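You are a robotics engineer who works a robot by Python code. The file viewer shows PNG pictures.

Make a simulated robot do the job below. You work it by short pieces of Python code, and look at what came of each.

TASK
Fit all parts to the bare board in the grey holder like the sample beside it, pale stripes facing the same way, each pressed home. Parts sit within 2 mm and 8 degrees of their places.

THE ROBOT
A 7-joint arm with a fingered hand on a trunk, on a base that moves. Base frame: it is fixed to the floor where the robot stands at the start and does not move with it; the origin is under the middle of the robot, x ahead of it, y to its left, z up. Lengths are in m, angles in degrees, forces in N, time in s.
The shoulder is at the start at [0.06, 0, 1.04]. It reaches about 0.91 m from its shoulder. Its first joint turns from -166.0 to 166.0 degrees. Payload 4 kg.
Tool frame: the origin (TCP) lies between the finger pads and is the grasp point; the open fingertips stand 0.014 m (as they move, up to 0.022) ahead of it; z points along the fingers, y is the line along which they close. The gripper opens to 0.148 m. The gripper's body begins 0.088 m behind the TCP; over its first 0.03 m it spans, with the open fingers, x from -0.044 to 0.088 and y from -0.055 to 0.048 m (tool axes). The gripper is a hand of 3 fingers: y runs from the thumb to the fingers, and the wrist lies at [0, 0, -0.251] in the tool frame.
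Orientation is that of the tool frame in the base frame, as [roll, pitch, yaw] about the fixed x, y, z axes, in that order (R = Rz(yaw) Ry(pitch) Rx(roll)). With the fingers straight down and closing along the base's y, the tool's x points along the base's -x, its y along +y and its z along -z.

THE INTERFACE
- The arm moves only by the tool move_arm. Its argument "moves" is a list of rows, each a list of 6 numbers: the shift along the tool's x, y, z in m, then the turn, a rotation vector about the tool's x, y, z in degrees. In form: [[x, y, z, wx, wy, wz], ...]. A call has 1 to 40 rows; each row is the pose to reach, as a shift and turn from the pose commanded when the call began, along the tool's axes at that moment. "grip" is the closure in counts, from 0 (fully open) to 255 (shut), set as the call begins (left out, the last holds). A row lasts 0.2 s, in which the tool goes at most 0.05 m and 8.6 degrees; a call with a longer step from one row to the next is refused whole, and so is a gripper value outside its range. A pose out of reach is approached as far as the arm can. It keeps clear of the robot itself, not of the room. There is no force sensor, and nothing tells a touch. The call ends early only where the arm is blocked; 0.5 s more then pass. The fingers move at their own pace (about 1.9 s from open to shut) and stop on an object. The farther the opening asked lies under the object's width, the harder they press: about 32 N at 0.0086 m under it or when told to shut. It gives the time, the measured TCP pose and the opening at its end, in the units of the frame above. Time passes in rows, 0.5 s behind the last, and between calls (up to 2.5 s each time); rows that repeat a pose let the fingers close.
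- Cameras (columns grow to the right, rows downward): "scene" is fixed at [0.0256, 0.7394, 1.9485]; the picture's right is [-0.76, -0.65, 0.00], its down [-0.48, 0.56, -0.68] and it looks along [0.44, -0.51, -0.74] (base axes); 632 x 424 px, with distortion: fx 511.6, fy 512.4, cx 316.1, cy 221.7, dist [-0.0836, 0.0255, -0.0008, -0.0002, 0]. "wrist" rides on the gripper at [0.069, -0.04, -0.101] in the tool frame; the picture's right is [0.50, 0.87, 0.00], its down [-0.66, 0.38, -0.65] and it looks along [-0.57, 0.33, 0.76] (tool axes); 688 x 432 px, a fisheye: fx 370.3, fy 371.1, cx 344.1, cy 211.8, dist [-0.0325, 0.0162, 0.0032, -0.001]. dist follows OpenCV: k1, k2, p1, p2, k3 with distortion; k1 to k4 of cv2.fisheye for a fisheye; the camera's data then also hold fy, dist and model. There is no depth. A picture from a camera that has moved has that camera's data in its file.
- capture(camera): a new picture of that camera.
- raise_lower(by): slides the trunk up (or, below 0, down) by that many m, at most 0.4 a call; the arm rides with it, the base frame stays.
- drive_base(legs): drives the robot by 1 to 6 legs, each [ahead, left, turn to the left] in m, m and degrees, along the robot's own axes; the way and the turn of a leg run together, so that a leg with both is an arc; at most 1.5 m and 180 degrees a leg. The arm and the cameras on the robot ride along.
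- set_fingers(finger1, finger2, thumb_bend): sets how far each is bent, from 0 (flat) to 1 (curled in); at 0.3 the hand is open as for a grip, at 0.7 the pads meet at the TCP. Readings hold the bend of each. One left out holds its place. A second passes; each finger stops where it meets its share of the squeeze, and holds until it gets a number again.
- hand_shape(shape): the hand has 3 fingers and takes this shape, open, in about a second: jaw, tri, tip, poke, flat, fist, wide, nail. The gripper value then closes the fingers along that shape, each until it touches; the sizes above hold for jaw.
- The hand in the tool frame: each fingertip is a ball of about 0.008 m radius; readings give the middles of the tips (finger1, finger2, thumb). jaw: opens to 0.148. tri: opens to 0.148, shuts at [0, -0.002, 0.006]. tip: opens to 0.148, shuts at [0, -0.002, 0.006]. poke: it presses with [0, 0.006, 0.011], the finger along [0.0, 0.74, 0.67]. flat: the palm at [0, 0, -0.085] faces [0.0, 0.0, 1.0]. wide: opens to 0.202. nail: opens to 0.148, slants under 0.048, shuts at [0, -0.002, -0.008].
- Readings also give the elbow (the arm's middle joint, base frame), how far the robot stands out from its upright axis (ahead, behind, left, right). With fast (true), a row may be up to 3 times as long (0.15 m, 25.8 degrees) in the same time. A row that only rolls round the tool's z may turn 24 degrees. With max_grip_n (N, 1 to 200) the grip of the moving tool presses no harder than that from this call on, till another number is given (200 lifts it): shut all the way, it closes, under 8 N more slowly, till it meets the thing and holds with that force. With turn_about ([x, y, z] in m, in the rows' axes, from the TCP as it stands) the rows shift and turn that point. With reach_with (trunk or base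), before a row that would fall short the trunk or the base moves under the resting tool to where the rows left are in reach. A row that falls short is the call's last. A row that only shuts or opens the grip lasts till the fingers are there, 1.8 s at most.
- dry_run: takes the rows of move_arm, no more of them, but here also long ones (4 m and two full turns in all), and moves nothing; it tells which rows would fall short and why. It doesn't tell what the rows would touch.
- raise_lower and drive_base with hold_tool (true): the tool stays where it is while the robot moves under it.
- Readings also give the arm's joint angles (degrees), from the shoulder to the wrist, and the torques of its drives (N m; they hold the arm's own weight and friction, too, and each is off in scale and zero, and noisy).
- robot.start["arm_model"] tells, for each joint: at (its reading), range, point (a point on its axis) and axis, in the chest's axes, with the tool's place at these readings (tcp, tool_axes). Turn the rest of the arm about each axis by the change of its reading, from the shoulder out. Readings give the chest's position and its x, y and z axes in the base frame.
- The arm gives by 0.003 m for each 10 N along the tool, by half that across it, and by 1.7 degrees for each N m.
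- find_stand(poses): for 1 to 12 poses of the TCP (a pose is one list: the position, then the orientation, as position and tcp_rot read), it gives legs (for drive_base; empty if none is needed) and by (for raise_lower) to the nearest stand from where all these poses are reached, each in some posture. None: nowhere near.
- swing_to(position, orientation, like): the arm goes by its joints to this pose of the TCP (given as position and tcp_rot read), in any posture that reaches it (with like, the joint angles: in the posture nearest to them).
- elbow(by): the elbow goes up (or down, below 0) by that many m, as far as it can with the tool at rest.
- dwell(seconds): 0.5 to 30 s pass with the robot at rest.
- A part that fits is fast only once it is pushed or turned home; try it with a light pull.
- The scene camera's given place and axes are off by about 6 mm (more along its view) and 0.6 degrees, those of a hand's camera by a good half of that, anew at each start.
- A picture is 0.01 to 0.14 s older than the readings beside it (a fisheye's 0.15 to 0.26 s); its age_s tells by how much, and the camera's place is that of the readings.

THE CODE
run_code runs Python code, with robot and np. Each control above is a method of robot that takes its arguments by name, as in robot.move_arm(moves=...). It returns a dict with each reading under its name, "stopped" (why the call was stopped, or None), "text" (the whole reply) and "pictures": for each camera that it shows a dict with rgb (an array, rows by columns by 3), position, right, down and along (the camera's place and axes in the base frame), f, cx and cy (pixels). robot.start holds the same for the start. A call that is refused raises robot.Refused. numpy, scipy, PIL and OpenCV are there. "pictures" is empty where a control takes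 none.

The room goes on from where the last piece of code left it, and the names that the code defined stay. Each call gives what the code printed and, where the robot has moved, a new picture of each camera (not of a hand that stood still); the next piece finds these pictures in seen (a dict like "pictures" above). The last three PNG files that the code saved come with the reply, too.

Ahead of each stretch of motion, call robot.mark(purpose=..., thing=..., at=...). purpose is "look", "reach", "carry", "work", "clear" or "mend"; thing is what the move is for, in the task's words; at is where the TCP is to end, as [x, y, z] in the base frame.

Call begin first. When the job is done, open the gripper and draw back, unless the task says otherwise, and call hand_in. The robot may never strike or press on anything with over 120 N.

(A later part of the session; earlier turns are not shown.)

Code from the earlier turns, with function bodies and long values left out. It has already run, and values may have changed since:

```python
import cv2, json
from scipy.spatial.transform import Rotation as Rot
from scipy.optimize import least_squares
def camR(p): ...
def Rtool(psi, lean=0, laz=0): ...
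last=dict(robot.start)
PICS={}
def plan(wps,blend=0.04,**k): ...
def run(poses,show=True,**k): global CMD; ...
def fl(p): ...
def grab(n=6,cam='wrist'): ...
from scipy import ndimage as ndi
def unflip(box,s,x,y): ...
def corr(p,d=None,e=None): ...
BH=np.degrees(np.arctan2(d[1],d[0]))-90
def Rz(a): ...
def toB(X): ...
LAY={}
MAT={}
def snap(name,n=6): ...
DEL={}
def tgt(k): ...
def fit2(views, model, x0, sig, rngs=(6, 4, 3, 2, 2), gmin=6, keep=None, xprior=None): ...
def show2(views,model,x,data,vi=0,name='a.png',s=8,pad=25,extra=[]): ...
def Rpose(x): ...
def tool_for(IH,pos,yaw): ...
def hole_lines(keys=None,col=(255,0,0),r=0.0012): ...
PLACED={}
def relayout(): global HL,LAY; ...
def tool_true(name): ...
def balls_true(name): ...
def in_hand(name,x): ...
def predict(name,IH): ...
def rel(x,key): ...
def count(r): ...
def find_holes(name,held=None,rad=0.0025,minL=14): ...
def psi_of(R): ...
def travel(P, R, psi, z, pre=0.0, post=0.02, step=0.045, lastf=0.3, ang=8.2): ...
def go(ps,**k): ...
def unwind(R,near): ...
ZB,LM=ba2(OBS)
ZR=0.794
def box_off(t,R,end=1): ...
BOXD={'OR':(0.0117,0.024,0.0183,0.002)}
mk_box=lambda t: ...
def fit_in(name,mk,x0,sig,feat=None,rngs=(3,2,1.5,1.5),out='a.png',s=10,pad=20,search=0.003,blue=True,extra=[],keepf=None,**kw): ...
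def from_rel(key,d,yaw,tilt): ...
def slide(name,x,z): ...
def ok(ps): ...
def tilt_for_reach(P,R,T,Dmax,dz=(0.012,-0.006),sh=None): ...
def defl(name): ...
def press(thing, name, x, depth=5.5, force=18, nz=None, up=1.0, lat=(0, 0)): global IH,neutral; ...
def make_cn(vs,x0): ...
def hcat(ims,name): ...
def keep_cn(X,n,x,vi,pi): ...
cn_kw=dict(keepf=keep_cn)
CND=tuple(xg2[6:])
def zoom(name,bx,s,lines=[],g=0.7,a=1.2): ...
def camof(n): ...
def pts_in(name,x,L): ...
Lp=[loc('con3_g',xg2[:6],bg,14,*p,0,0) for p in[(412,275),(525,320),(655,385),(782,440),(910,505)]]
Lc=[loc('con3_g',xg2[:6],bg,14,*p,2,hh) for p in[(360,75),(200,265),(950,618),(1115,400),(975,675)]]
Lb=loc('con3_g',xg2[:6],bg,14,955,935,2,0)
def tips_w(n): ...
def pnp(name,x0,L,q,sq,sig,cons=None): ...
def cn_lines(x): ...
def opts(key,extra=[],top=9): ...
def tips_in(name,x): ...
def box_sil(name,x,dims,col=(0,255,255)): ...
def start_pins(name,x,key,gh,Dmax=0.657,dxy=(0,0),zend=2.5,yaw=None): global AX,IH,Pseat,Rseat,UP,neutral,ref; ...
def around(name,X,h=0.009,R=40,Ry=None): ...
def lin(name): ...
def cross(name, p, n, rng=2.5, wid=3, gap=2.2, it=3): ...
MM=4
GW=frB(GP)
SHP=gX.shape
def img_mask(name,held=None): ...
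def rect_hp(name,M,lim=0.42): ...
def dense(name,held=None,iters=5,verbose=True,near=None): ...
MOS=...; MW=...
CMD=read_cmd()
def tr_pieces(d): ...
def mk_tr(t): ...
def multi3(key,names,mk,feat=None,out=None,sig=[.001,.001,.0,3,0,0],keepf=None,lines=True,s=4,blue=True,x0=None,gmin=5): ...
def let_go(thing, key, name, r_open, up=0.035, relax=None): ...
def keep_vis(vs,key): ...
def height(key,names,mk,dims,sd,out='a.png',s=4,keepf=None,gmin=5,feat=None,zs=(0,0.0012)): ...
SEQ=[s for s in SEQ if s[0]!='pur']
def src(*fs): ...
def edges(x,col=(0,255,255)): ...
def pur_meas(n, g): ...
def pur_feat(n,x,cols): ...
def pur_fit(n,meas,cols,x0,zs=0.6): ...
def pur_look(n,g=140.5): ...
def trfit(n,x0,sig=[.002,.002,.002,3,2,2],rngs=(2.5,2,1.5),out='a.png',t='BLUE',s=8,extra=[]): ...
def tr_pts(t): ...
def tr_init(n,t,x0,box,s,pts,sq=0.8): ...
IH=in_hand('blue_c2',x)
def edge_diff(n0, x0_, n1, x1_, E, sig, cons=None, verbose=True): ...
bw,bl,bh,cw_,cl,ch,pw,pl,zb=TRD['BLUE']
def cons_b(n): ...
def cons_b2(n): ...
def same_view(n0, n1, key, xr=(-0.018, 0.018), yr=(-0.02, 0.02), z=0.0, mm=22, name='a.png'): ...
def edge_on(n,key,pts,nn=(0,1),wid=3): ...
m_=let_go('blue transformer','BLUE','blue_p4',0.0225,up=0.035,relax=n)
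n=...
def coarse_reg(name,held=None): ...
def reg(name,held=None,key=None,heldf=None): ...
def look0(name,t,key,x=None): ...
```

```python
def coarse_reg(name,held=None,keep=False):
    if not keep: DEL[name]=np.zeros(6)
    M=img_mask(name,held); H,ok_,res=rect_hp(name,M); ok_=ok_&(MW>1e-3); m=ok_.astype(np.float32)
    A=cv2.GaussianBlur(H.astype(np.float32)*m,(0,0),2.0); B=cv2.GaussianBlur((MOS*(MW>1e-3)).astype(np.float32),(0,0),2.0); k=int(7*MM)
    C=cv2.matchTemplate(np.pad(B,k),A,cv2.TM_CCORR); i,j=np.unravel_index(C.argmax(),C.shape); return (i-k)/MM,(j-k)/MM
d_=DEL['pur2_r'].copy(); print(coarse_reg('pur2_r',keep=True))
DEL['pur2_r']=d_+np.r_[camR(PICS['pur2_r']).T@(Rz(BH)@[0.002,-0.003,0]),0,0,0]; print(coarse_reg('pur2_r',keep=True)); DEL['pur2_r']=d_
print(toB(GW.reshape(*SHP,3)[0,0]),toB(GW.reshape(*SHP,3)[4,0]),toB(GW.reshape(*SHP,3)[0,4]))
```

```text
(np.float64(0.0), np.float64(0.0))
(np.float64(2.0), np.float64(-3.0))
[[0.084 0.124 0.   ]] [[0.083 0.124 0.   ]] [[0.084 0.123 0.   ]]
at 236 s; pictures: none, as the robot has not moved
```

```python
def reg(name,held=None,key=None,heldf=None):
    DEL[name]=np.zeros(6); a,b=coarse_reg(name,heldf() if heldf else held); R=camR(PICS[name]); DEL[name]=np.r_[R.T@(Rz(BH)@[-a*1e-3,-b*1e-3,0]),0,0,0]
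    near=None if key is None else tgt(key)
    dense(name,heldf() if heldf else held,iters=4,verbose=False,near=near); return dense(name,heldf() if heldf else held,near=near)
reg('blue_r',None,'BLUE'); print((tool_true('blue_r')[0]-CMD[0])*1e3)
xx=multi3('BLUE',['blue_r'],mk_tr('BLUE'),out='a.png',s=9)
print(edge_on('blue_r','BLUE',np.array([[bw/2-.0005,-.004,bh-.0005],[bw/2-.0005,.004,bh-.0005],[pw/2,-.004,0],[pw/2,.004,0]])))
def height(key,names,mk,dims,sd,out='a.png',s=4,keepf=None,gmin=5,feat=None,zs=(0,0.0012),st=0.03):
    t,xx=PLACED[key]; vs=[(PICS[n],camof(n),balls_true(n),feat) for n in names]; kv=keep_vis(vs,key); keep=kv if keepf is None else (lambda *a:kv(*a)&keepf(*a))
    for z in zs:
        x0=np.r_[xx+[0,0,z,0,0,0],dims]; m=mk(vs,x0); x,sd_,data,e=fit2(vs,m,x0,[.001,.001,.003,3,st,st]+list(sd),rngs=(2,1.5,1.5),keep=keep,gmin=gmin)
        print(key,rel(x,key),'dims',(x[6:]*1e3).round(2),'sdz %.2f e %.2f'%(sd_[2]*1e3,e))
    if out: hcat([show2(vs,m,x,data,vi=i,name=None,s=s,pad=6) for i in range(len(vs))],out)
    return x
x=height('PUR',['pur2_r','blue_p','blue_p3','blue_r'],mk_box('PUR'),BOXD['PUR'],[.0002,.0002,.00005,.0003],out='b.png',s=7)
```

```text
blue_r dense n 51334 corr 0.92 del [-2.36 -3.9   4.43 -0.28 -0.33 -1.42] last step 0.00
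[ 0.2488 -0.2782 -5.4599]
BLUE ['blue_r'] off mm [-0.16  0.02  0.  ] yaw -0.4 tilt [0. 0.] sd yaw 0.37 e 0.41
[[9.25, -4.01], [9.16, 4.0], [9.01, -4.0], [8.96, 4.0]]
PUR off mm [ 0.17 -0.03  0.06] yaw 0.1 tilt [ 0. -0.] dims [14.88 20.23 16.27  1.7 ] sdz 0.15 e 0.16
PUR off mm [ 0.17 -0.03  0.05] yaw 0.1 tilt [ 0. -0.] dims [14.87 20.22 16.29  1.69] sdz 0.15 e 0.15
at 236 s; pictures: a.png, b.png
```

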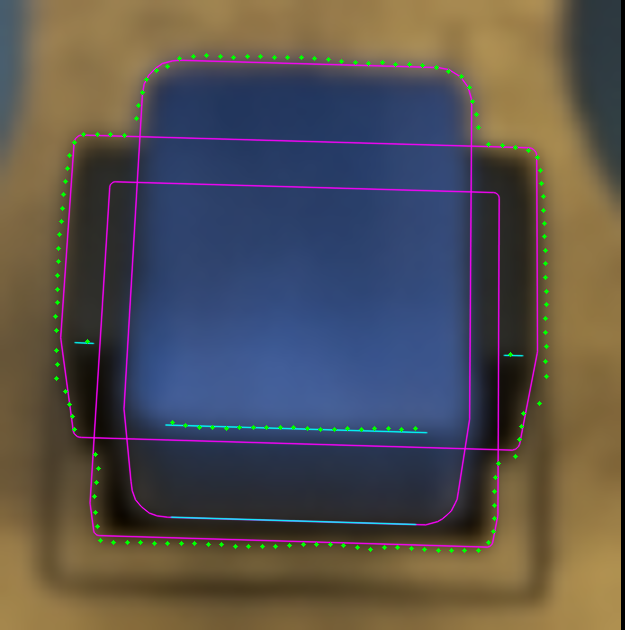

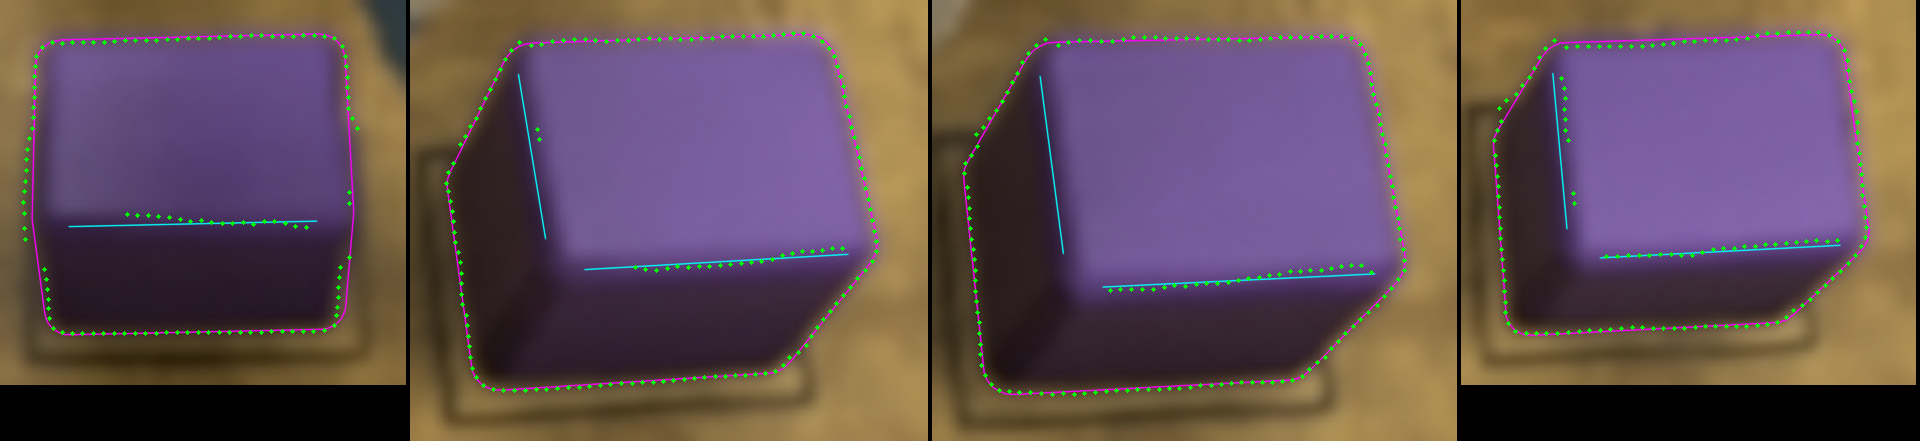

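```python
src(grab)
snap('blue_r2'); reg('blue_r2',None,'BLUE'); print((tool_true('blue_r2')[0]-CMD[0])*1e3, PICS['blue_r2']['read']['clock'],PICS['blue_r2'].get('age_s'),PICS['blue_r'].get('age_s'),PICS['blue_r']['read']['clock'])
```

```text
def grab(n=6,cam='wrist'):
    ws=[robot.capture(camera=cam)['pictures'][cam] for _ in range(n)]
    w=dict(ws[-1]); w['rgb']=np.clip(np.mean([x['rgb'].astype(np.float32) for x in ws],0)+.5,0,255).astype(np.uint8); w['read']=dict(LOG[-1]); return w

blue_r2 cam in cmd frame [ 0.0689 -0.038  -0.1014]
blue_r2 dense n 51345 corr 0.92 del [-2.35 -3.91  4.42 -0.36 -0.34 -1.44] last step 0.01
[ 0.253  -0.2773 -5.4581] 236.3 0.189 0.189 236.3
at 236 s; pictures: none, as the robot has not moved
```

```python
def ease(ps,f=0.88):
    if len(ps)<2: a=(CMD[0],CMD[1])
    else: a=ps[-2]
    b=ps[-1]; rv=Rot.from_matrix(b[1]@a[1].T).as_rotvec()
    return list(ps[:-1])+[(a[0]+(b[0]-a[0])*f,Rot.from_rotvec(rv*f).as_matrix()@a[1]),b]
def reach(thing,part,R,psi,r_open,gh,off=(0,0),z=0.875,hover=0.032):
    P=np.r_[MAT[part][:2]+off,ZR+gh]-R[:,2]*0.006; Ph=P+[0,0,hover]
    ps=ease(travel(Ph,R,psi,max(z,Ph[2]+0.008))); ok(ps); robot.mark(purpose='reach',thing=thing,at=fl(P))
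    r=go(ps,grip=count(r_open)); return snap(part+'_h')
def carry(thing,key,IH,yaw,near,z=0.885,hover=0.0105,Dmax=0.657,**k):
    T=tgt(key); P,R=tool_for(IH,T,yaw); P,R,ax,a=tilt_for_reach(P,R,T,Dmax,dz=(z-P[2],0)); psi=unwind(R,near); print('tilt',a,'lean %.1f'%np.degrees(np.arccos(min(1,-R[2,2]))))
    ps=ease(travel(P+ax*hover,R,psi,z,pre=0.02,post=0.03,lastf=0.22)); ok(ps)
    robot.mark(purpose='carry',thing=thing,at=fl(P)); return go(ps,**k)
def descend(name,x,off,gh,R,tipz=0.006):
    # off: world xy of the fingertips' centre from the part's axis; gh: their height over the part's underside
    p,Rt=tool_true(name); P=np.r_[x[0]+off[0],x[1]+off[1],x[2]+gh]-R[:,2]*tipz; Pc=CMD[0]+(P-p)
    print('correction mm',((Pc-CMD[0])*1e3).round(1))
    ps=ease(plan([(Pc+[0,0,0.6*(CMD[0][2]-Pc[2])],R),(Pc,R)],blend=0.008,step=0.02,ang=5,lastf=0.25)); ok(ps); run(ps,show=False)
    return snap(name[:-2]+'_g',4)
def close(name,force=12,n=3):
    r=run([tuple(CMD)]*n,grip=255,max_grip_n=force); w=snap(name); print(r['fingertips']); return w
ZR=0.7945
Rc=Rtool(22-120); offc=box_off('CN',Rc,1); print(offc)
w=reach('white connector','con2',Rc,-98,0.021,0.013,off=offc,z=0.88)
x0=np.r_[MAT['con2'][:2],ZR,22,0,0]
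bxb=around('con2_h',x0,0.006,50); hcat([zoom('con2_h',bxb,9,box_sil('con2_h',x0,(CND[0],CND[1],CND[2],0.0004)))],'a.png')
```

```text
[ 0.0022 -0.0054]
t 240.3 pos [0.5892, 0.2525, 0.8451] rot [-179.7, -0.1, 82.1] gap 0.0261 stopped None 
  q [-59.3, 63.9, -37.9, 52.0, 35.4, 73.3, 59.5] base [0.2854, -0.3421, 22.5] chest [0.2872, -0.3431, 1.0385]
con2_h cam in cmd frame [ 0.0674 -0.0374 -0.0995]
at 240 s; pictures: scene, wrist, a.png
```

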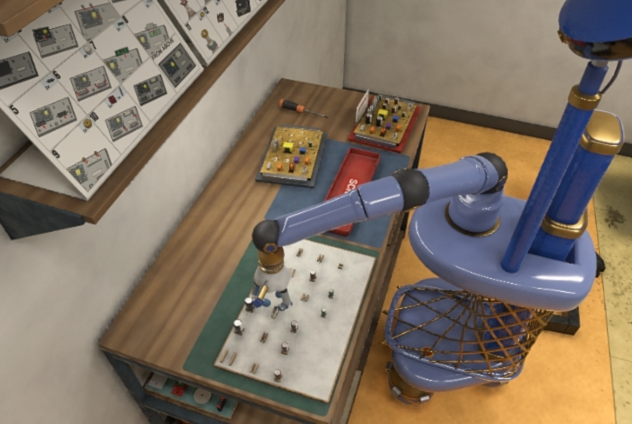

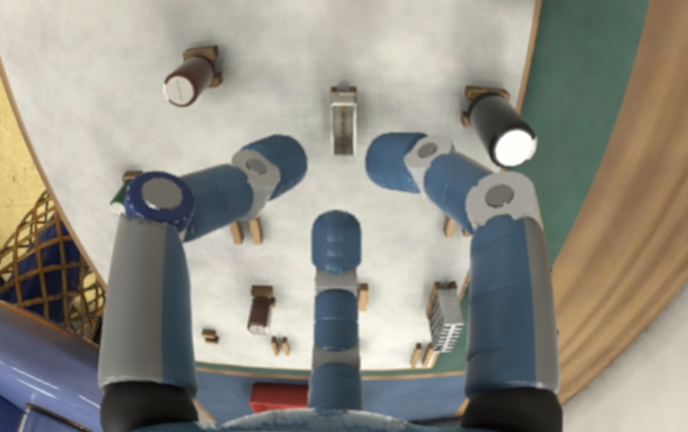

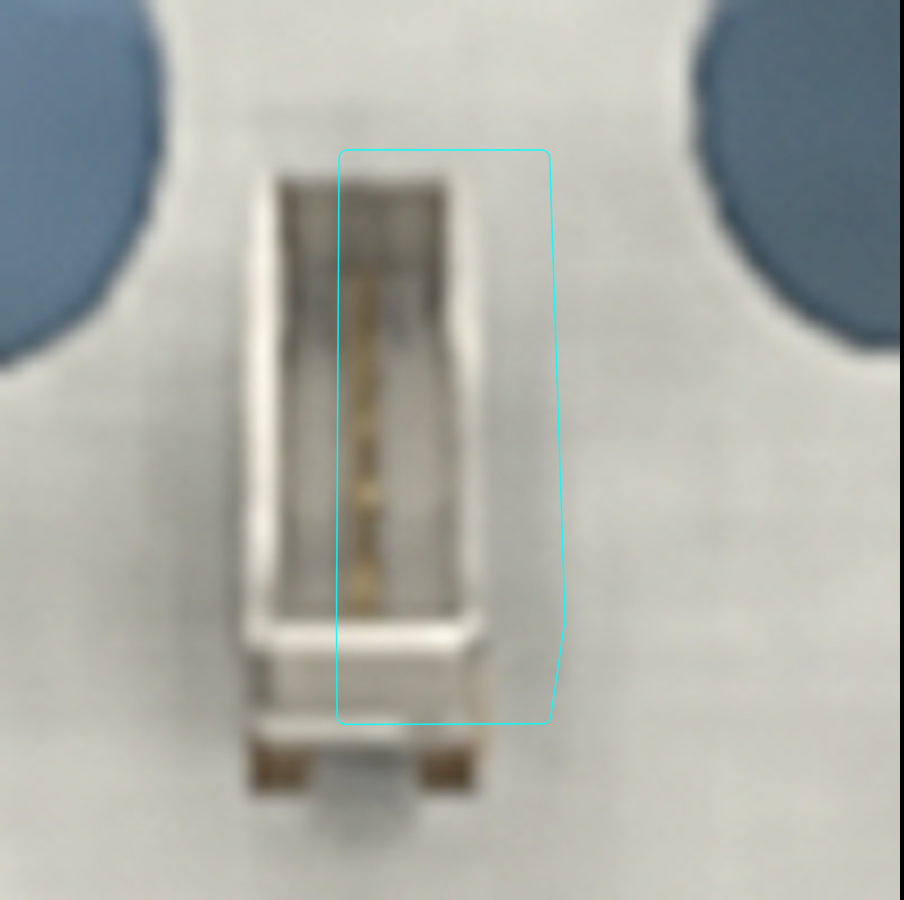

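```python
w_,l,h,t=CND; a,b=w_/2-t,l/2-t
print(Lc,Lb,Lp)
def cn_init(n,x0,box,s,pts,sig=[.005,.005,.001,4,1,1]):
    # flipped picture with the end finger at the top: left = +x, bottom = +y
    L=[[a,-b,h],[-a,-b,h],[a,b,h],[-a,b,h]][:len(pts)]; q=np.array([unflip(box,s,*p) for p in pts]); return pnp(n,x0,L,q,np.full(len(L),0.6),sig)
x1=cn_init('con2_h',x0,bxb,9,[(278,180),(445,180),(278,622),(460,622)]); print(x1)
x=fit_in('con2_h',make_cn,x1,[.001,.001,.001,2,.5,.5],search=0,blue=False,rngs=(1.5,1.5,1.2),**cn_kw)
```

```text
[array([-0.004 , -0.0119,  0.0127]), array([ 0.0041, -0.0119,  0.0127]), array([0.0042, 0.0115, 0.0127]), array([-0.0042,  0.0119,  0.0127]), array([0.0055, 0.0129, 0.0127])] [0.0055 0.0127 0.    ] [array([ 0.    , -0.0078,  0.0105]), array([ 0.    , -0.0041,  0.0108]), array([0.    , 0.0001, 0.0105]), array([0.    , 0.0041, 0.0107]), array([0.    , 0.008 , 0.0104])]
sd [0.31 0.52 0.88] [0.6 0.9 0.9] res px [[0.5, 0.1], [-0.6, 0.3], [0.6, -0.3], [-0.5, -0.0]] tips in part [[16.5, 1.9, 43.4], [-3.6, -29.2, 44.3], [-19.4, 3.5, 44.6]]
[ 0.5893  0.2601  0.7937 22.8019  0.4323  0.1178]
con2_h [ 0.5893  0.2601  0.7939 22.867   0.1     0.0546] sd [0.13 0.22 0.43] [0.3 0.4 0.5] e 0.13 in tool [ 8.2 -2.  50.1]
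at 240 s; pictures: a.png
```

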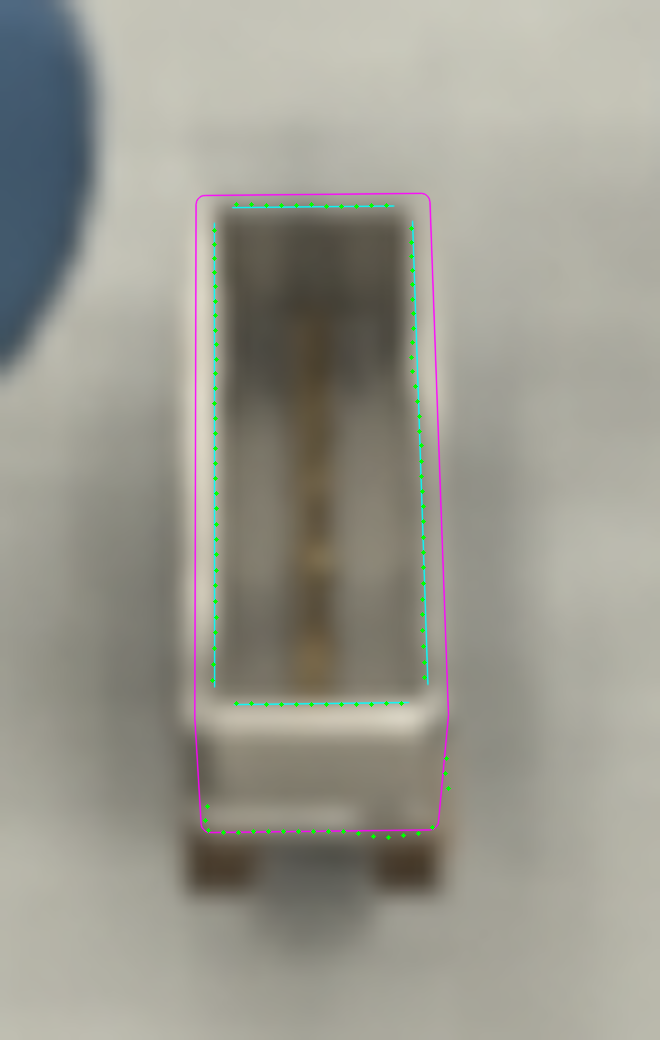

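```python
Rc=Rtool(22.6-120); offc=box_off('CN',Rc,1)
descend('con2_h',x,offc,0.0128,Rc)
x0=x.copy(); bxc=(290,115,380,225)
hcat([zoom('con2_g',bxc,9,box_sil('con2_g',x0,(CND[0],CND[1],CND[2],0.0004)))],'b.png')
xg=fit_in('con2_g',make_cn,x0,[.002,.002,.002,2,.5,.5],search=0.002,blue=False,rngs=(2,1.5,1.2),**cn_kw); tips_in('con2_g',xg)
```

```text
correction mm [  1.2   3.2 -31.3]
con2_g cam in cmd frame [ 0.0688 -0.0386 -0.0997]
con2_g [ 0.5883  0.2612  0.7933 22.2922  0.1528  2.2525] sd [0.19 0.23 0.37] [0.2 0.3 0.7] e 0.18 in tool [ 4.8 -2.8 19.6]
tips in part [[18.3, 4.8, 13.4], [-1.3, -26.6, 13.9], [-17.7, 5.8, 13.2]]
at 242 s; pictures: scene, wrist, b.png, a.png
```

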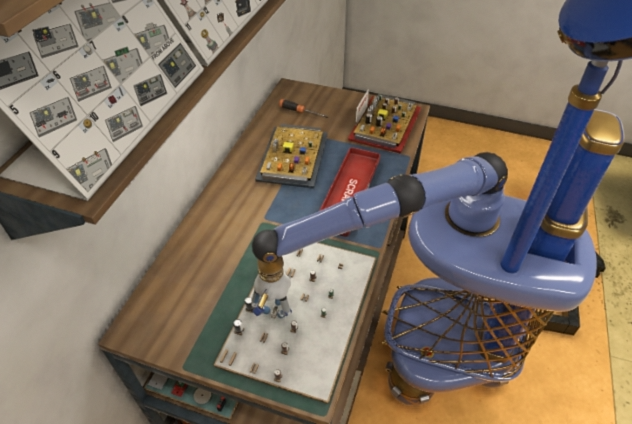

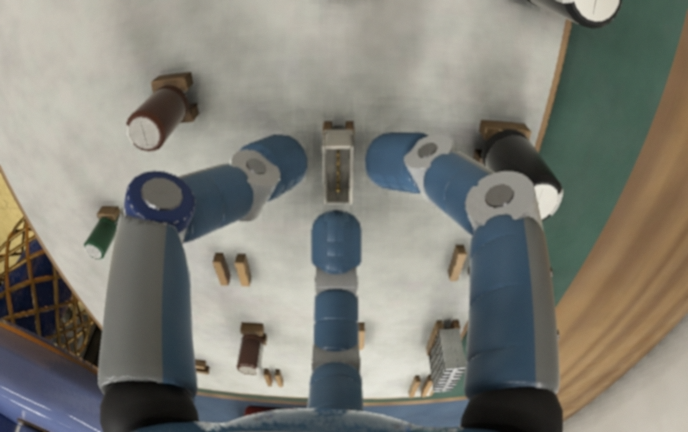

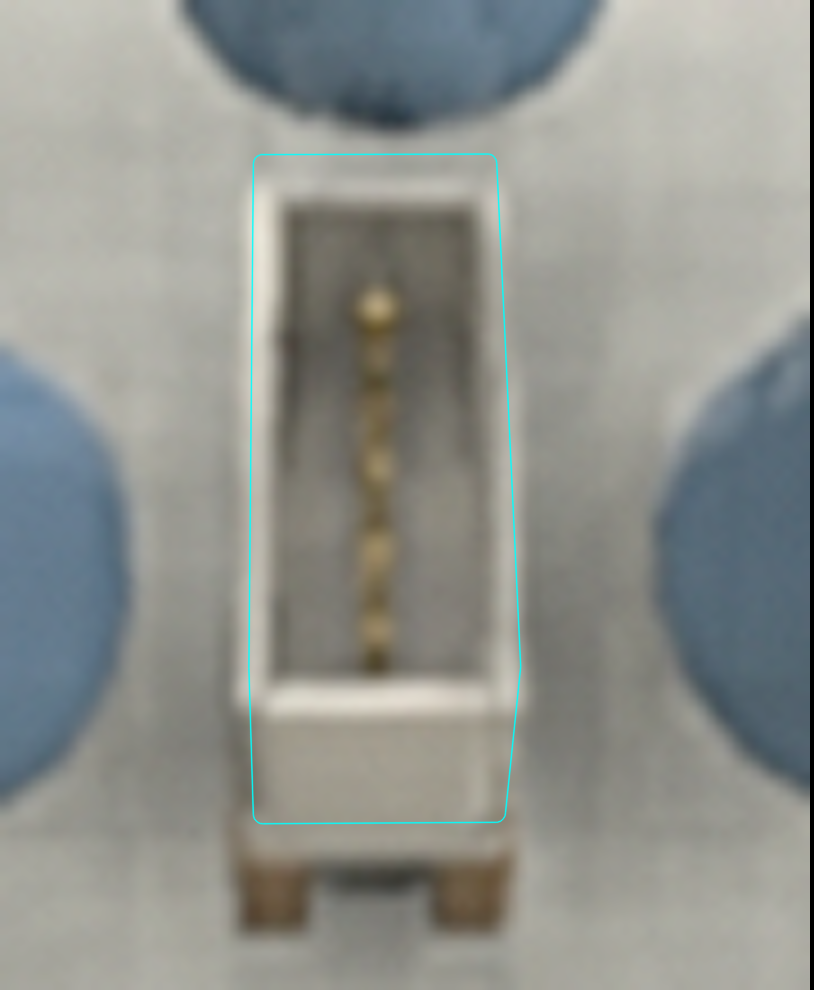

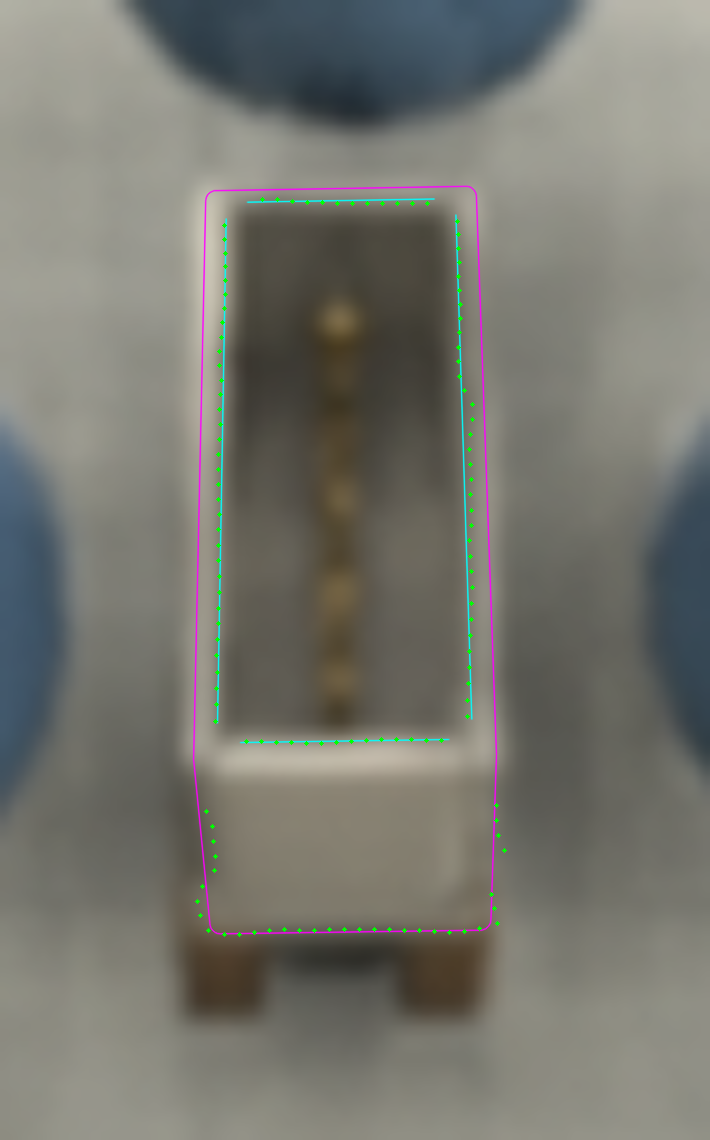

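```python
close('con2_c',force=12,n=3)
x0=xg.copy(); x0[4:6]=0
hcat([zoom('con2_c',bxc,9,box_sil('con2_c',x0,(CND[0],CND[1],CND[2],0.0004)))],'b.png')
xc=fit_in('con2_c',make_cn,x0,[.002,.002,.001,2,2,2],search=0.003,blue=False,rngs=(2,1.5,1.2),**cn_kw); tips_in('con2_c',xc)
```

```text
t 243.1 pos [0.5893, 0.2554, 0.8141] rot [-179.9, -0.1, 82.5] gap 0.0112 stopped None 
  q [-58.7, 67.0, -36.7, 51.0, 35.8, 70.9, 59.3] base [0.2854, -0.3421, 22.5] chest [0.2871, -0.343, 1.0384]
con2_c cam in cmd frame [ 0.0688 -0.0386 -0.0998]
[[0.0111, 0.0062, 0.0052], [-0.0093, 0.0042, 0.0048], [-0.0002, -0.0119, 0.0052]]
con2_c [ 0.5882  0.2624  0.7942 22.3156 -4.2521 -2.3301] sd [0.25 0.37 0.74] [0.9 0.5 0.7] e 0.19 in tool [ 6.  -3.1 18.9]
tips in part [[10.8, -1.4, 13.5], [-1.1, -18.1, 12.6], [-10.5, -2.2, 13.7]]
at 243 s; pictures: scene, wrist, b.png, a.png
```

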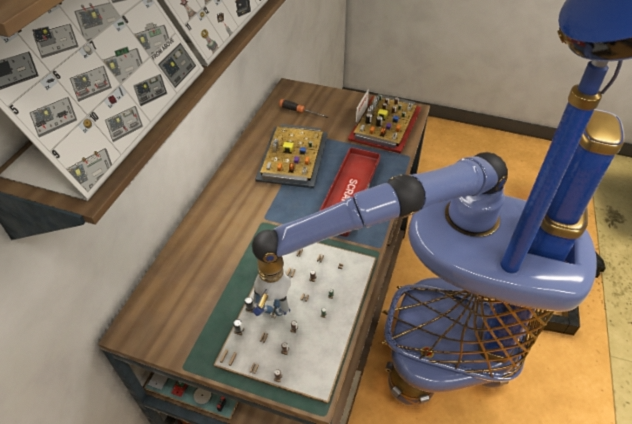

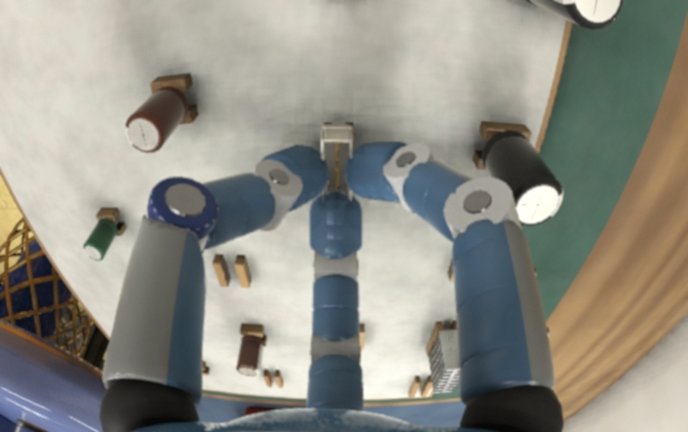

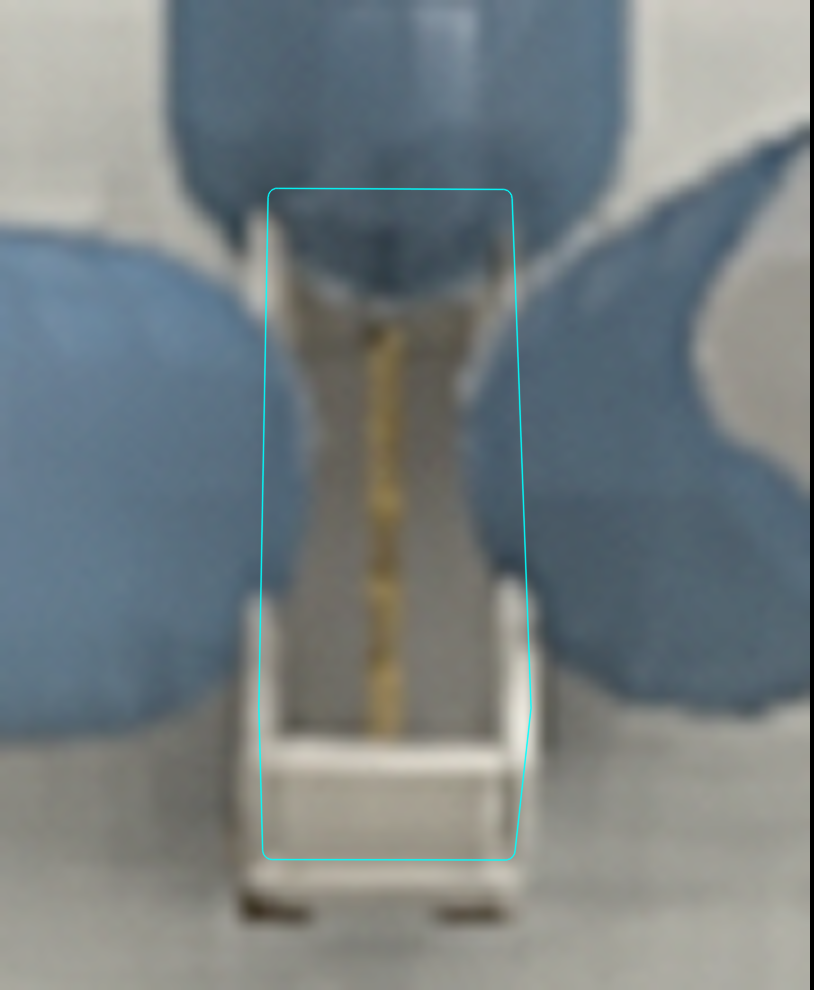

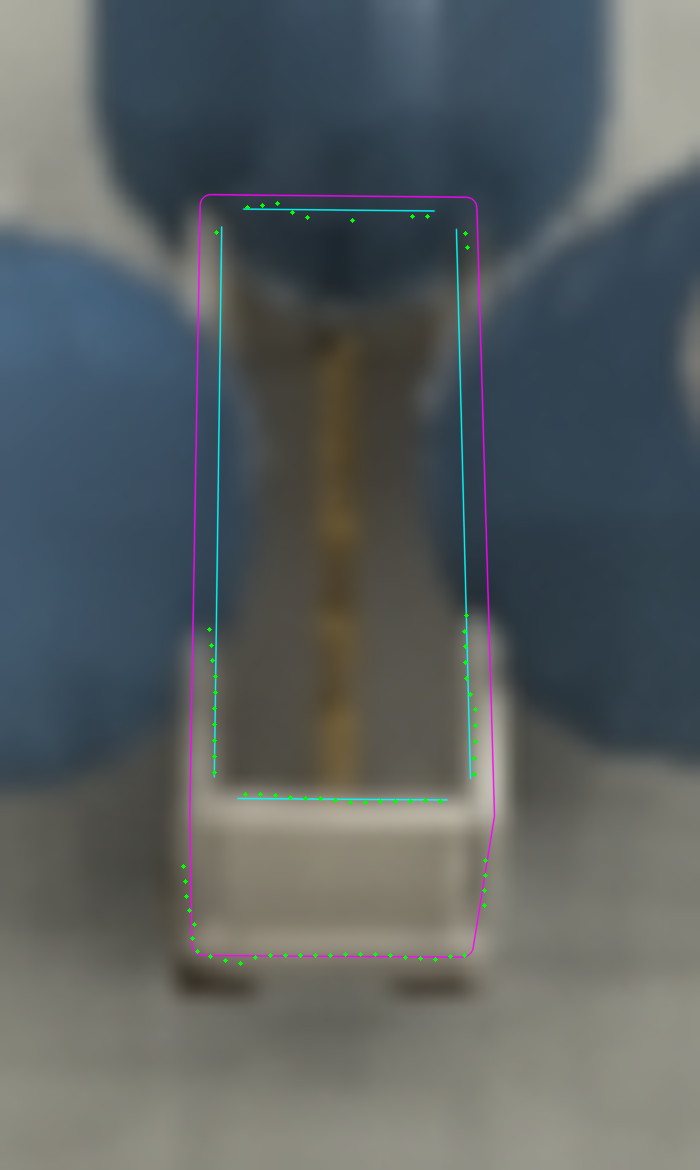

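```python
IH=in_hand('con2_c',xc); SEQ.append(('con2','CN2'))
carry('white connector','CN2',IH,BH,-89,z=0.88,hover=0.0095)
x0=look0('con2_p','CN','CN2')
bxc=(290,100,380,215)
hcat([zoom('con2_p',bxc,9,box_sil('con2_p',x0,(CND[0],CND[1],CND[2],0.0004))+hole_lines(['CN2'])),zoom('con2_p',bxc,9)],'b.png')
print({k:((v[:2]-LAY['CN2'])*1e3).round(1) for k,v in HL.items() if k[0]=='CN2'})
```

```text
tilt 2.3000000000000003 lean 3.9
t 248.0 pos [0.9855, -0.3683, 0.8368] rot [-179.5, -3.7, 91.4] gap 0.0111 stopped None 
  q [18.5, 71.5, -35.1, 35.3, 37.1, 80.9, -17.6] base [0.2853, -0.3421, 22.5] chest [0.287, -0.3443, 1.0387]
con2_p cam in cmd frame [ 0.0672 -0.0382 -0.0998]
con2_p dense n 41677 corr 0.92 del [-0.86 -1.26 -0.96 -0.47  0.55  1.78] last step 0.00
pred off mm [-0.05 -0.62  8.56] yaw -0.3 tilt [-1.5 -2. ]  tool-cmd mm [ 0.17 -0.8  -0.92] [[0.0111, 0.0062, 0.0052], [-0.0093, 0.0042, 0.0048], [-0.0002, -0.0119, 0.0052]]
{('CN2', 0): array([0., 8.]), ('CN2', 1): array([-0., -8.])}
at 248 s; pictures: scene, wrist, b.png
```

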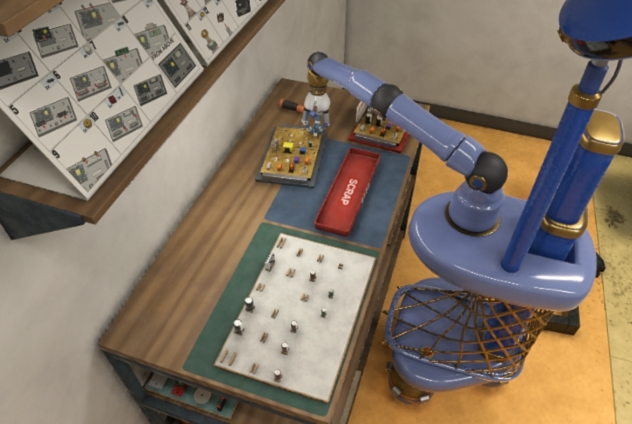

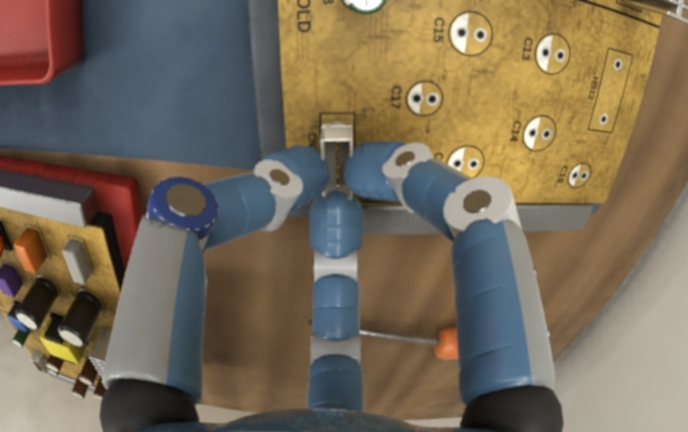

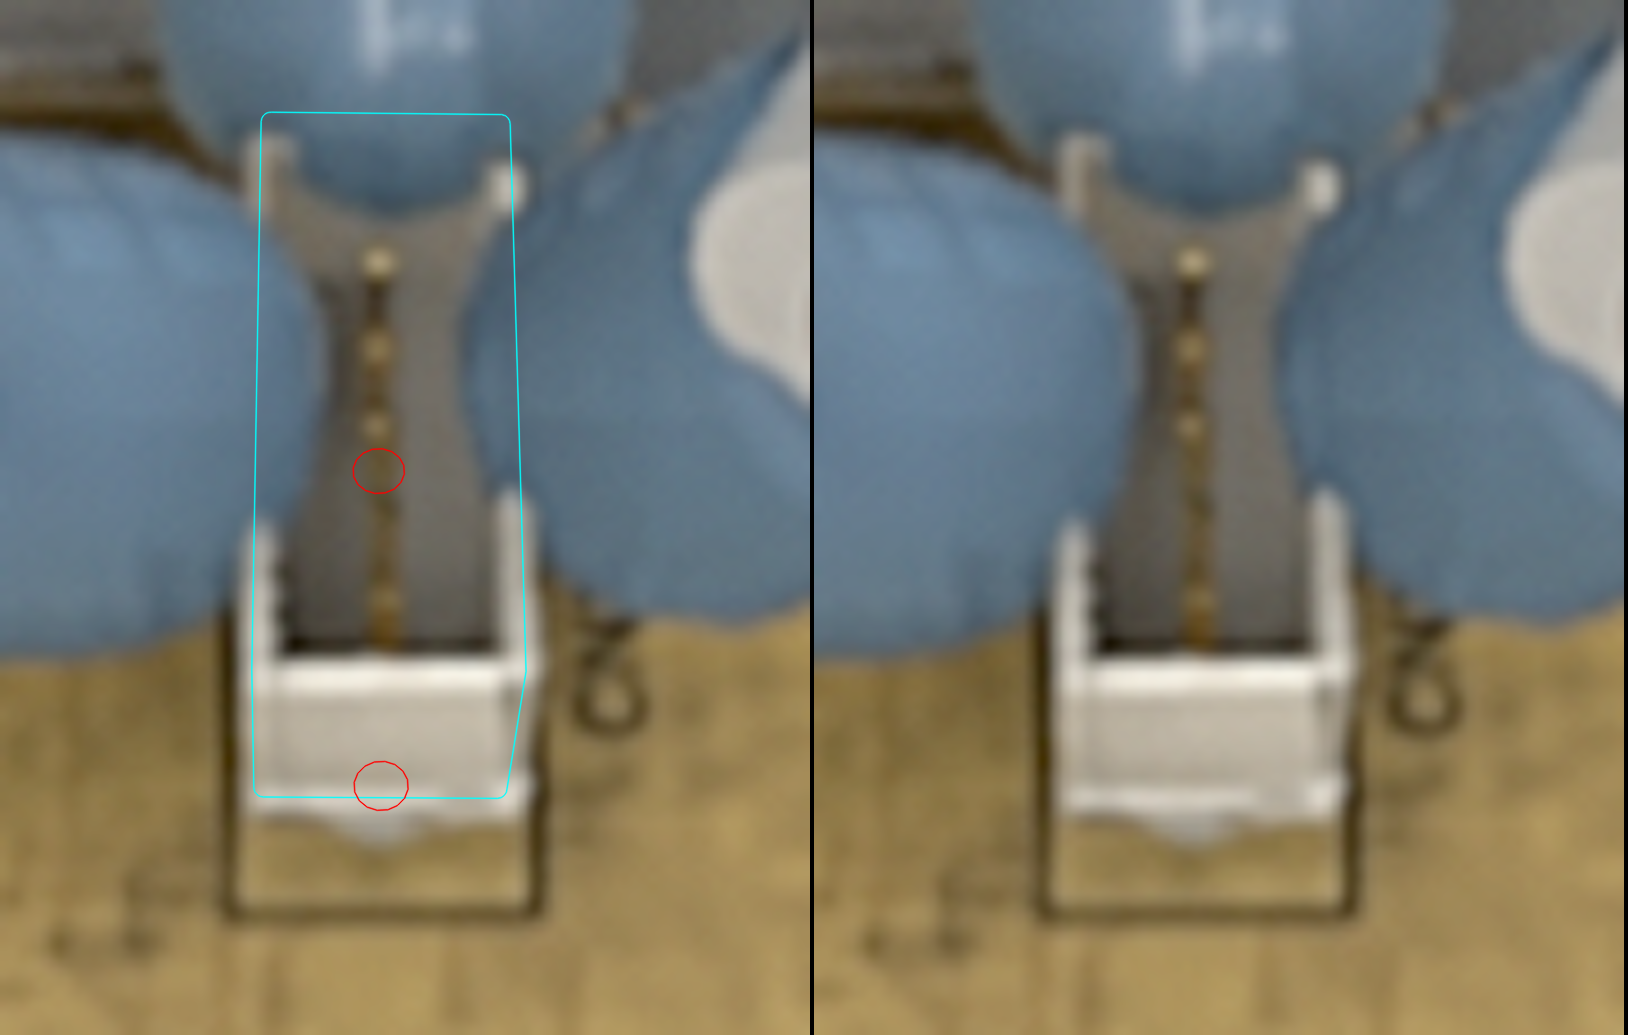

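```python
def blob(n,p,r=2.0):
    im=ndi.gaussian_filter(lin(n)[...,0],0.7); g=np.arange(-r,r+.01,0.1); X,Y=np.meshgrid(p[0]+g,p[1]+g); v=ndi.map_coordinates(im,[Y,X],order=3); i=np.unravel_index(v.argmax(),v.shape); return np.array([X[i],Y[i]])
def cn_meas(n,box,s,pins,rim,bot,lft,rgt):
    U_=lambda p:unflip(box,s,*p); o={}
    o['pins']={k:blob(n,U_(p),1.2) for k,p in pins.items()}
    o['rim']=[cross(n,U_(p),(0,1),rng=1.5,wid=2,gap=1.6) for p in rim]; o['bot']=[cross(n,U_(p),(0,1),rng=1.5,wid=2,gap=1.6) for p in bot]
    o['l']=[cross(n,U_(p),(1,0),rng=1.5,wid=2,gap=1.6) for p in lft]; o['r']=[cross(n,U_(p),(1,0),rng=1.5,wid=2,gap=1.6) for p in rgt]; return o
def line_res(n,x,A,B,q):
    a_,b_=pts_in(n,x,[A,B]); t_=(b_-a_)/np.linalg.norm(b_-a_); return np.array([(p-a_)@[-t_[1],t_[0]] for p in q])
def cn_res(n,x,o):
    r=[(o['pins'][k]-pts_in(n,x,[[0,(k-2)*0.004,0.0105]])[0]) for k in o['pins']]
    return dict(pins=np.array(r),rim=line_res(n,x,[-a,b,h],[a,b,h],o['rim']),bot=line_res(n,x,[-a,l/2,0],[a,l/2,0],o['bot']),l=line_res(n,x,[a,0,h],[a,b,h],o['l']),r=line_res(n,x,[-a,0,h],[-a,b,h],o['r']))
def cn_solve(n,x0,o,sig,bias=None,cons=None):
    sig=np.array(sig); S=dict(pins=0.5,rim=0.3,bot=0.5,l=0.4,r=0.4)
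    def res(z):
        x=x0+z*sig; r=cn_res(n,x,o); v=[z]+[((r[k]-(bias[k] if bias else 0))/S[k]).ravel() for k in r]
        if cons: v.append(cons(x))
        return np.concatenate(v)
    s=least_squares(res,np.zeros(6)); x=x0+s.x*sig; sd=np.sqrt(np.diag(np.linalg.inv(s.jac.T@s.jac)))*sig
    print(n,x,'sd',(sd[:3]*1e3).round(2),sd[3:].round(1),{k:v.round(1).tolist() for k,v in cn_res(n,x,o).items()}); tips_in(n,x); return x
w_,l,h,t=CND; a,b=w_/2-t,l/2-t
og=cn_meas('con2_g',(290,115,380,225),9,{0:(376,305),2:(377,465),3:(377,555),4:(376,630)},[(320,682),(440,682)],[(275,860),(470,860)],[(272,600),(272,650)],[(490,600),(492,650)])
xg0=xg.copy(); xg0[4:6]=0
xg2=cn_solve('con2_g',xg0,og,[.002,.002,.001,2,.3,.3])
op=cn_meas('con2_p',bxc,9,{0:(378,262),1:(376,350),2:(377,425),4:(385,605)},[(320,657),(450,657)],[(285,815),(480,815)],[(277,580),(277,625)],[(497,560),(498,625)])
def cons_cn(n):
    def c(x):
        T=(tips_w(n)-x[:3])@Rpose(x)*1e3; return np.array([(T[0,0]+T[2,0])/2/0.4,((T[0,2]+T[2,2])/2-13.2)/0.8,(T[1,1]+18.7)/0.7])
    return c
x=cn_solve('con2_p',x0,op,[.002,.002,.002,3,4,4],cons=cons_cn('con2_p')); print(rel(x,'CN2'))
rg=cn_res('con2_g',xg2,og); bias={k:(rg[k].mean(0)) for k in rg}
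x=cn_solve('con2_p',x0,op,[.002,.002,.002,3,4,4],bias=bias,cons=cons_cn('con2_p')); print(rel(x,'CN2'))
```

```text
con2_g [ 0.589   0.2608  0.7925 22.2308  0.1893  0.1124] sd [0.17 0.39 0.66] [0.5 0.3 0.3] {'pins': [[-0.0, 0.1], [-0.3, -0.6], [0.2, -1.1], [0.0, -0.2]], 'rim': [0.2, 0.5], 'bot': [-0.2, 0.1], 'l': [0.1, 0.1], 'r': [-0.2, 0.1]}
tips in part [[18.3, 5.3, 13.6], [-1.3, -26.2, 14.4], [-17.7, 6.2, 14.7]]
con2_p [ 0.982  -0.3606  0.8158 31.4667  1.8423 -1.4972] sd [0.36 0.34 0.52] [0.5 1.1 1.6] {'pins': [[-0.0, -0.2], [-0.0, -1.1], [0.4, -0.5], [-0.5, -0.2]], 'rim': [-0.0, 0.2], 'bot': [1.2, 0.3], 'l': [0.3, 0.2], 'r': [-0.1, -0.3]}
tips in part [[10.7, -1.7, 14.3], [-1.4, -18.3, 14.0], [-10.7, -2.3, 14.6]]
off mm [0.14 0.14 7.81] yaw 0.2 tilt [ 0.8 -2.2]
con2_p [ 0.9821 -0.3607  0.8161 31.5079  1.0112 -2.1707] sd [0.37 0.34 0.52] [0.5 1.1 1.7] {'pins': [[-0.0, -0.7], [-0.1, -1.5], [0.4, -0.7], [-0.5, -0.2]], 'rim': [0.3, 0.5], 'bot': [0.9, -0.0], 'l': [0.3, 0.2], 'r': [-0.0, -0.3]}
tips in part [[10.6, -1.9, 13.9], [-1.4, -18.5, 13.4], [-10.7, -2.5, 14.2]]
off mm [0.17 0.05 8.12] yaw 0.2 tilt [-0.3 -2.4]
at 248 s; pictures: none, as the robot has not moved
```

```python
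x=from_rel('CN2',[0.15,0.1,8.0],0.2,[0.2,-2.2])
start_pins('con2_p',x,'CN2',0.013,zend=2.5)
x0=look0('con2_p2','CN','CN2'); defl('con2_p2')
hcat([zoom('con2_p2',bxc,9,box_sil('con2_p2',x0,(CND[0],CND[1],CND[2],0.0004))+hole_lines(['CN2']))],'b.png')
op=cn_meas('con2_p2',bxc,9,{0:(378,262),1:(376,350),2:(377,425),4:(385,605)},[(320,657),(450,657)],[(285,815),(480,815)],[(277,580),(277,625)],[(497,560),(498,625)])
x=cn_solve('con2_p2',x0,op,[.001,.001,.001,2,2,2],cons=cons_cn('con2_p2')); print(rel(x,'CN2'))
```

```text
part tilt for reach 0.6 hand lean 3.2
t 249.0 pos [0.9852, -0.3693, 0.8312] rot [-178.1, -2.7, 91.2] gap 0.0108 stopped None 
  q [19.2, 73.9, -35.4, 30.8, 36.4, 83.1, -15.7] base [0.2854, -0.3421, 22.5] chest [0.2871, -0.3445, 1.0387]
con2_p2 cam in cmd frame [ 0.0673 -0.0392 -0.1   ]
con2_p2 dense n 41196 corr 0.92 del [-0.35  0.44 -1.54 -2.04  0.28  0.75] last step 0.00
pred off mm [0.22 0.08 4.05] yaw 0.3 tilt [-0.1 -0.6]  tool-cmd mm [ 0.37 -0.78  0.6 ] [[0.0111, 0.0062, 0.0052], [-0.0089, 0.0041, 0.0052], [-0.0002, -0.0119, 0.0052]]
defl [0.21 0.02 1.51] F [-0.2  1.4 -0.3]
con2_p2 TCP over board 23.1 tip centres [18.2 17.4 18.3]
con2_p2 [ 0.9821 -0.3607  0.8121 31.1954 -0.3124 -0.7488] sd [0.29 0.29 0.46] [0.5 0.9 1.3] {'pins': [[0.3, -0.7], [-0.5, -0.4], [0.2, -0.4], [0.2, -0.3]], 'rim': [-0.0, 0.2], 'bot': [0.8, 0.7], 'l': [0.1, 0.2], 'r': [-0.2, -0.1]}
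tips in part [[10.7, -1.7, 14.0], [-1.1, -18.0, 13.1], [-10.7, -2.5, 14.3]]
off mm [ 0.15 -0.04  4.07] yaw -0.1 tilt [-0.7 -0.5]
at 249 s; pictures: scene, wrist, b.png
```

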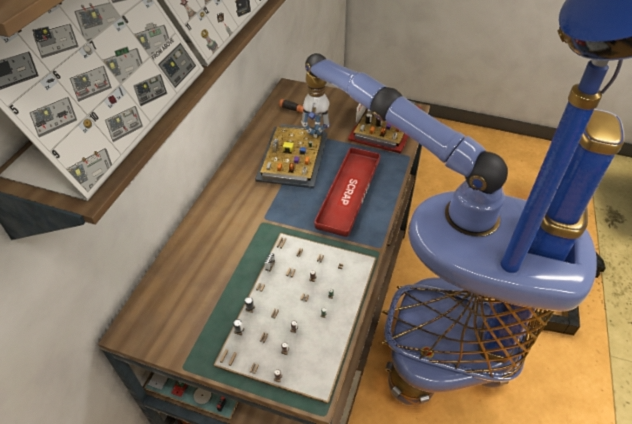

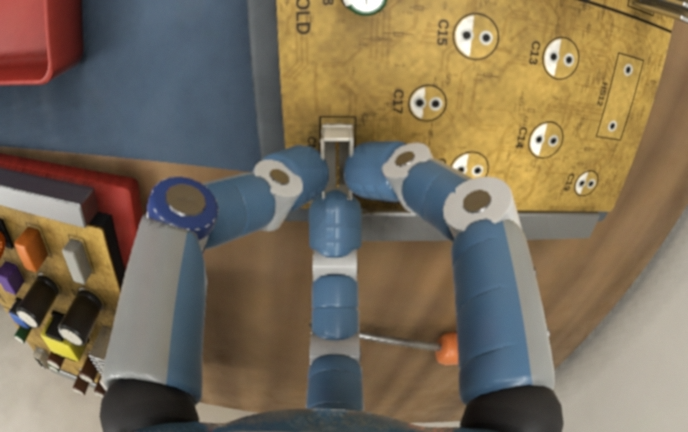

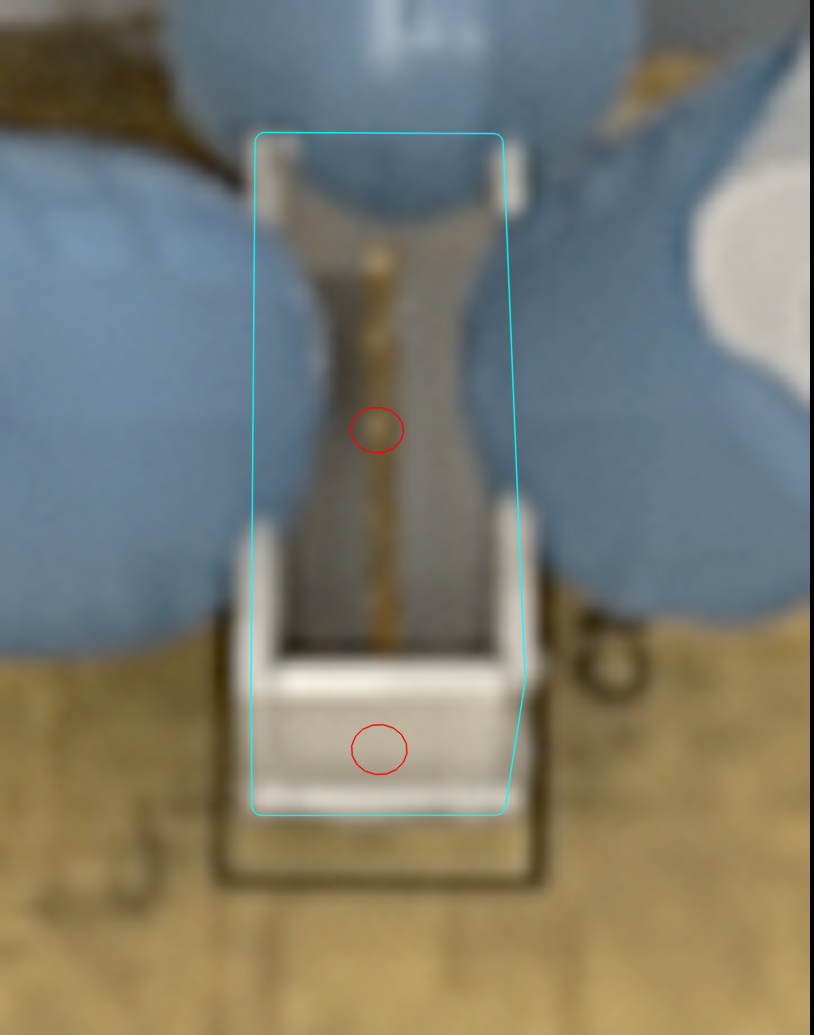

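```python
press('white connector','con2_p2',x,depth=6.6,force=18,nz=-0.3)
x0=look0('con2_p3','CN','CN2'); defl('con2_p3')
x0=slide('con2_p3',x0,ZB)
hcat([zoom('con2_p3',bxc,9,box_sil('con2_p3',np.r_[tgt('CN2'),BH,0,0],(CND[0],CND[1],CND[2],0.0004))+hole_lines(['CN2']))],'b.png')
```

```text
t 250.5 pos [0.9858, -0.3697, 0.826] rot [-178.0, -2.3, 91.2] gap 0.0119 stopped None 
  q [19.4, 74.8, -35.4, 29.8, 36.2, 83.1, -15.2] base [0.2854, -0.3421, 22.5] chest [0.2874, -0.3437, 1.0401]
con2_p3 cam in cmd frame [ 0.0672 -0.039  -0.1068]
con2_p3 dense n 40843 corr 0.91 del [-0.48 -1.85  1.12 -0.52 -0.56  0.81] last step 0.00
pred off mm [-0.22 -1.24 -2.16] yaw -0.1 tilt [-1.  -0.2]  tool-cmd mm [-0.01 -1.79  4.29] [[0.0111, 0.0062, 0.0052], [-0.0087, 0.0035, 0.0058], [-0.0001, -0.0105, 0.0042]]
defl [-0.18 -0.99  4.59] F [  0.4   3.1 -11.8]
con2_p3 TCP over board 16.9 tip centres [12.  10.7 13.1]
at 250 s; pictures: scene, wrist, b.png
```

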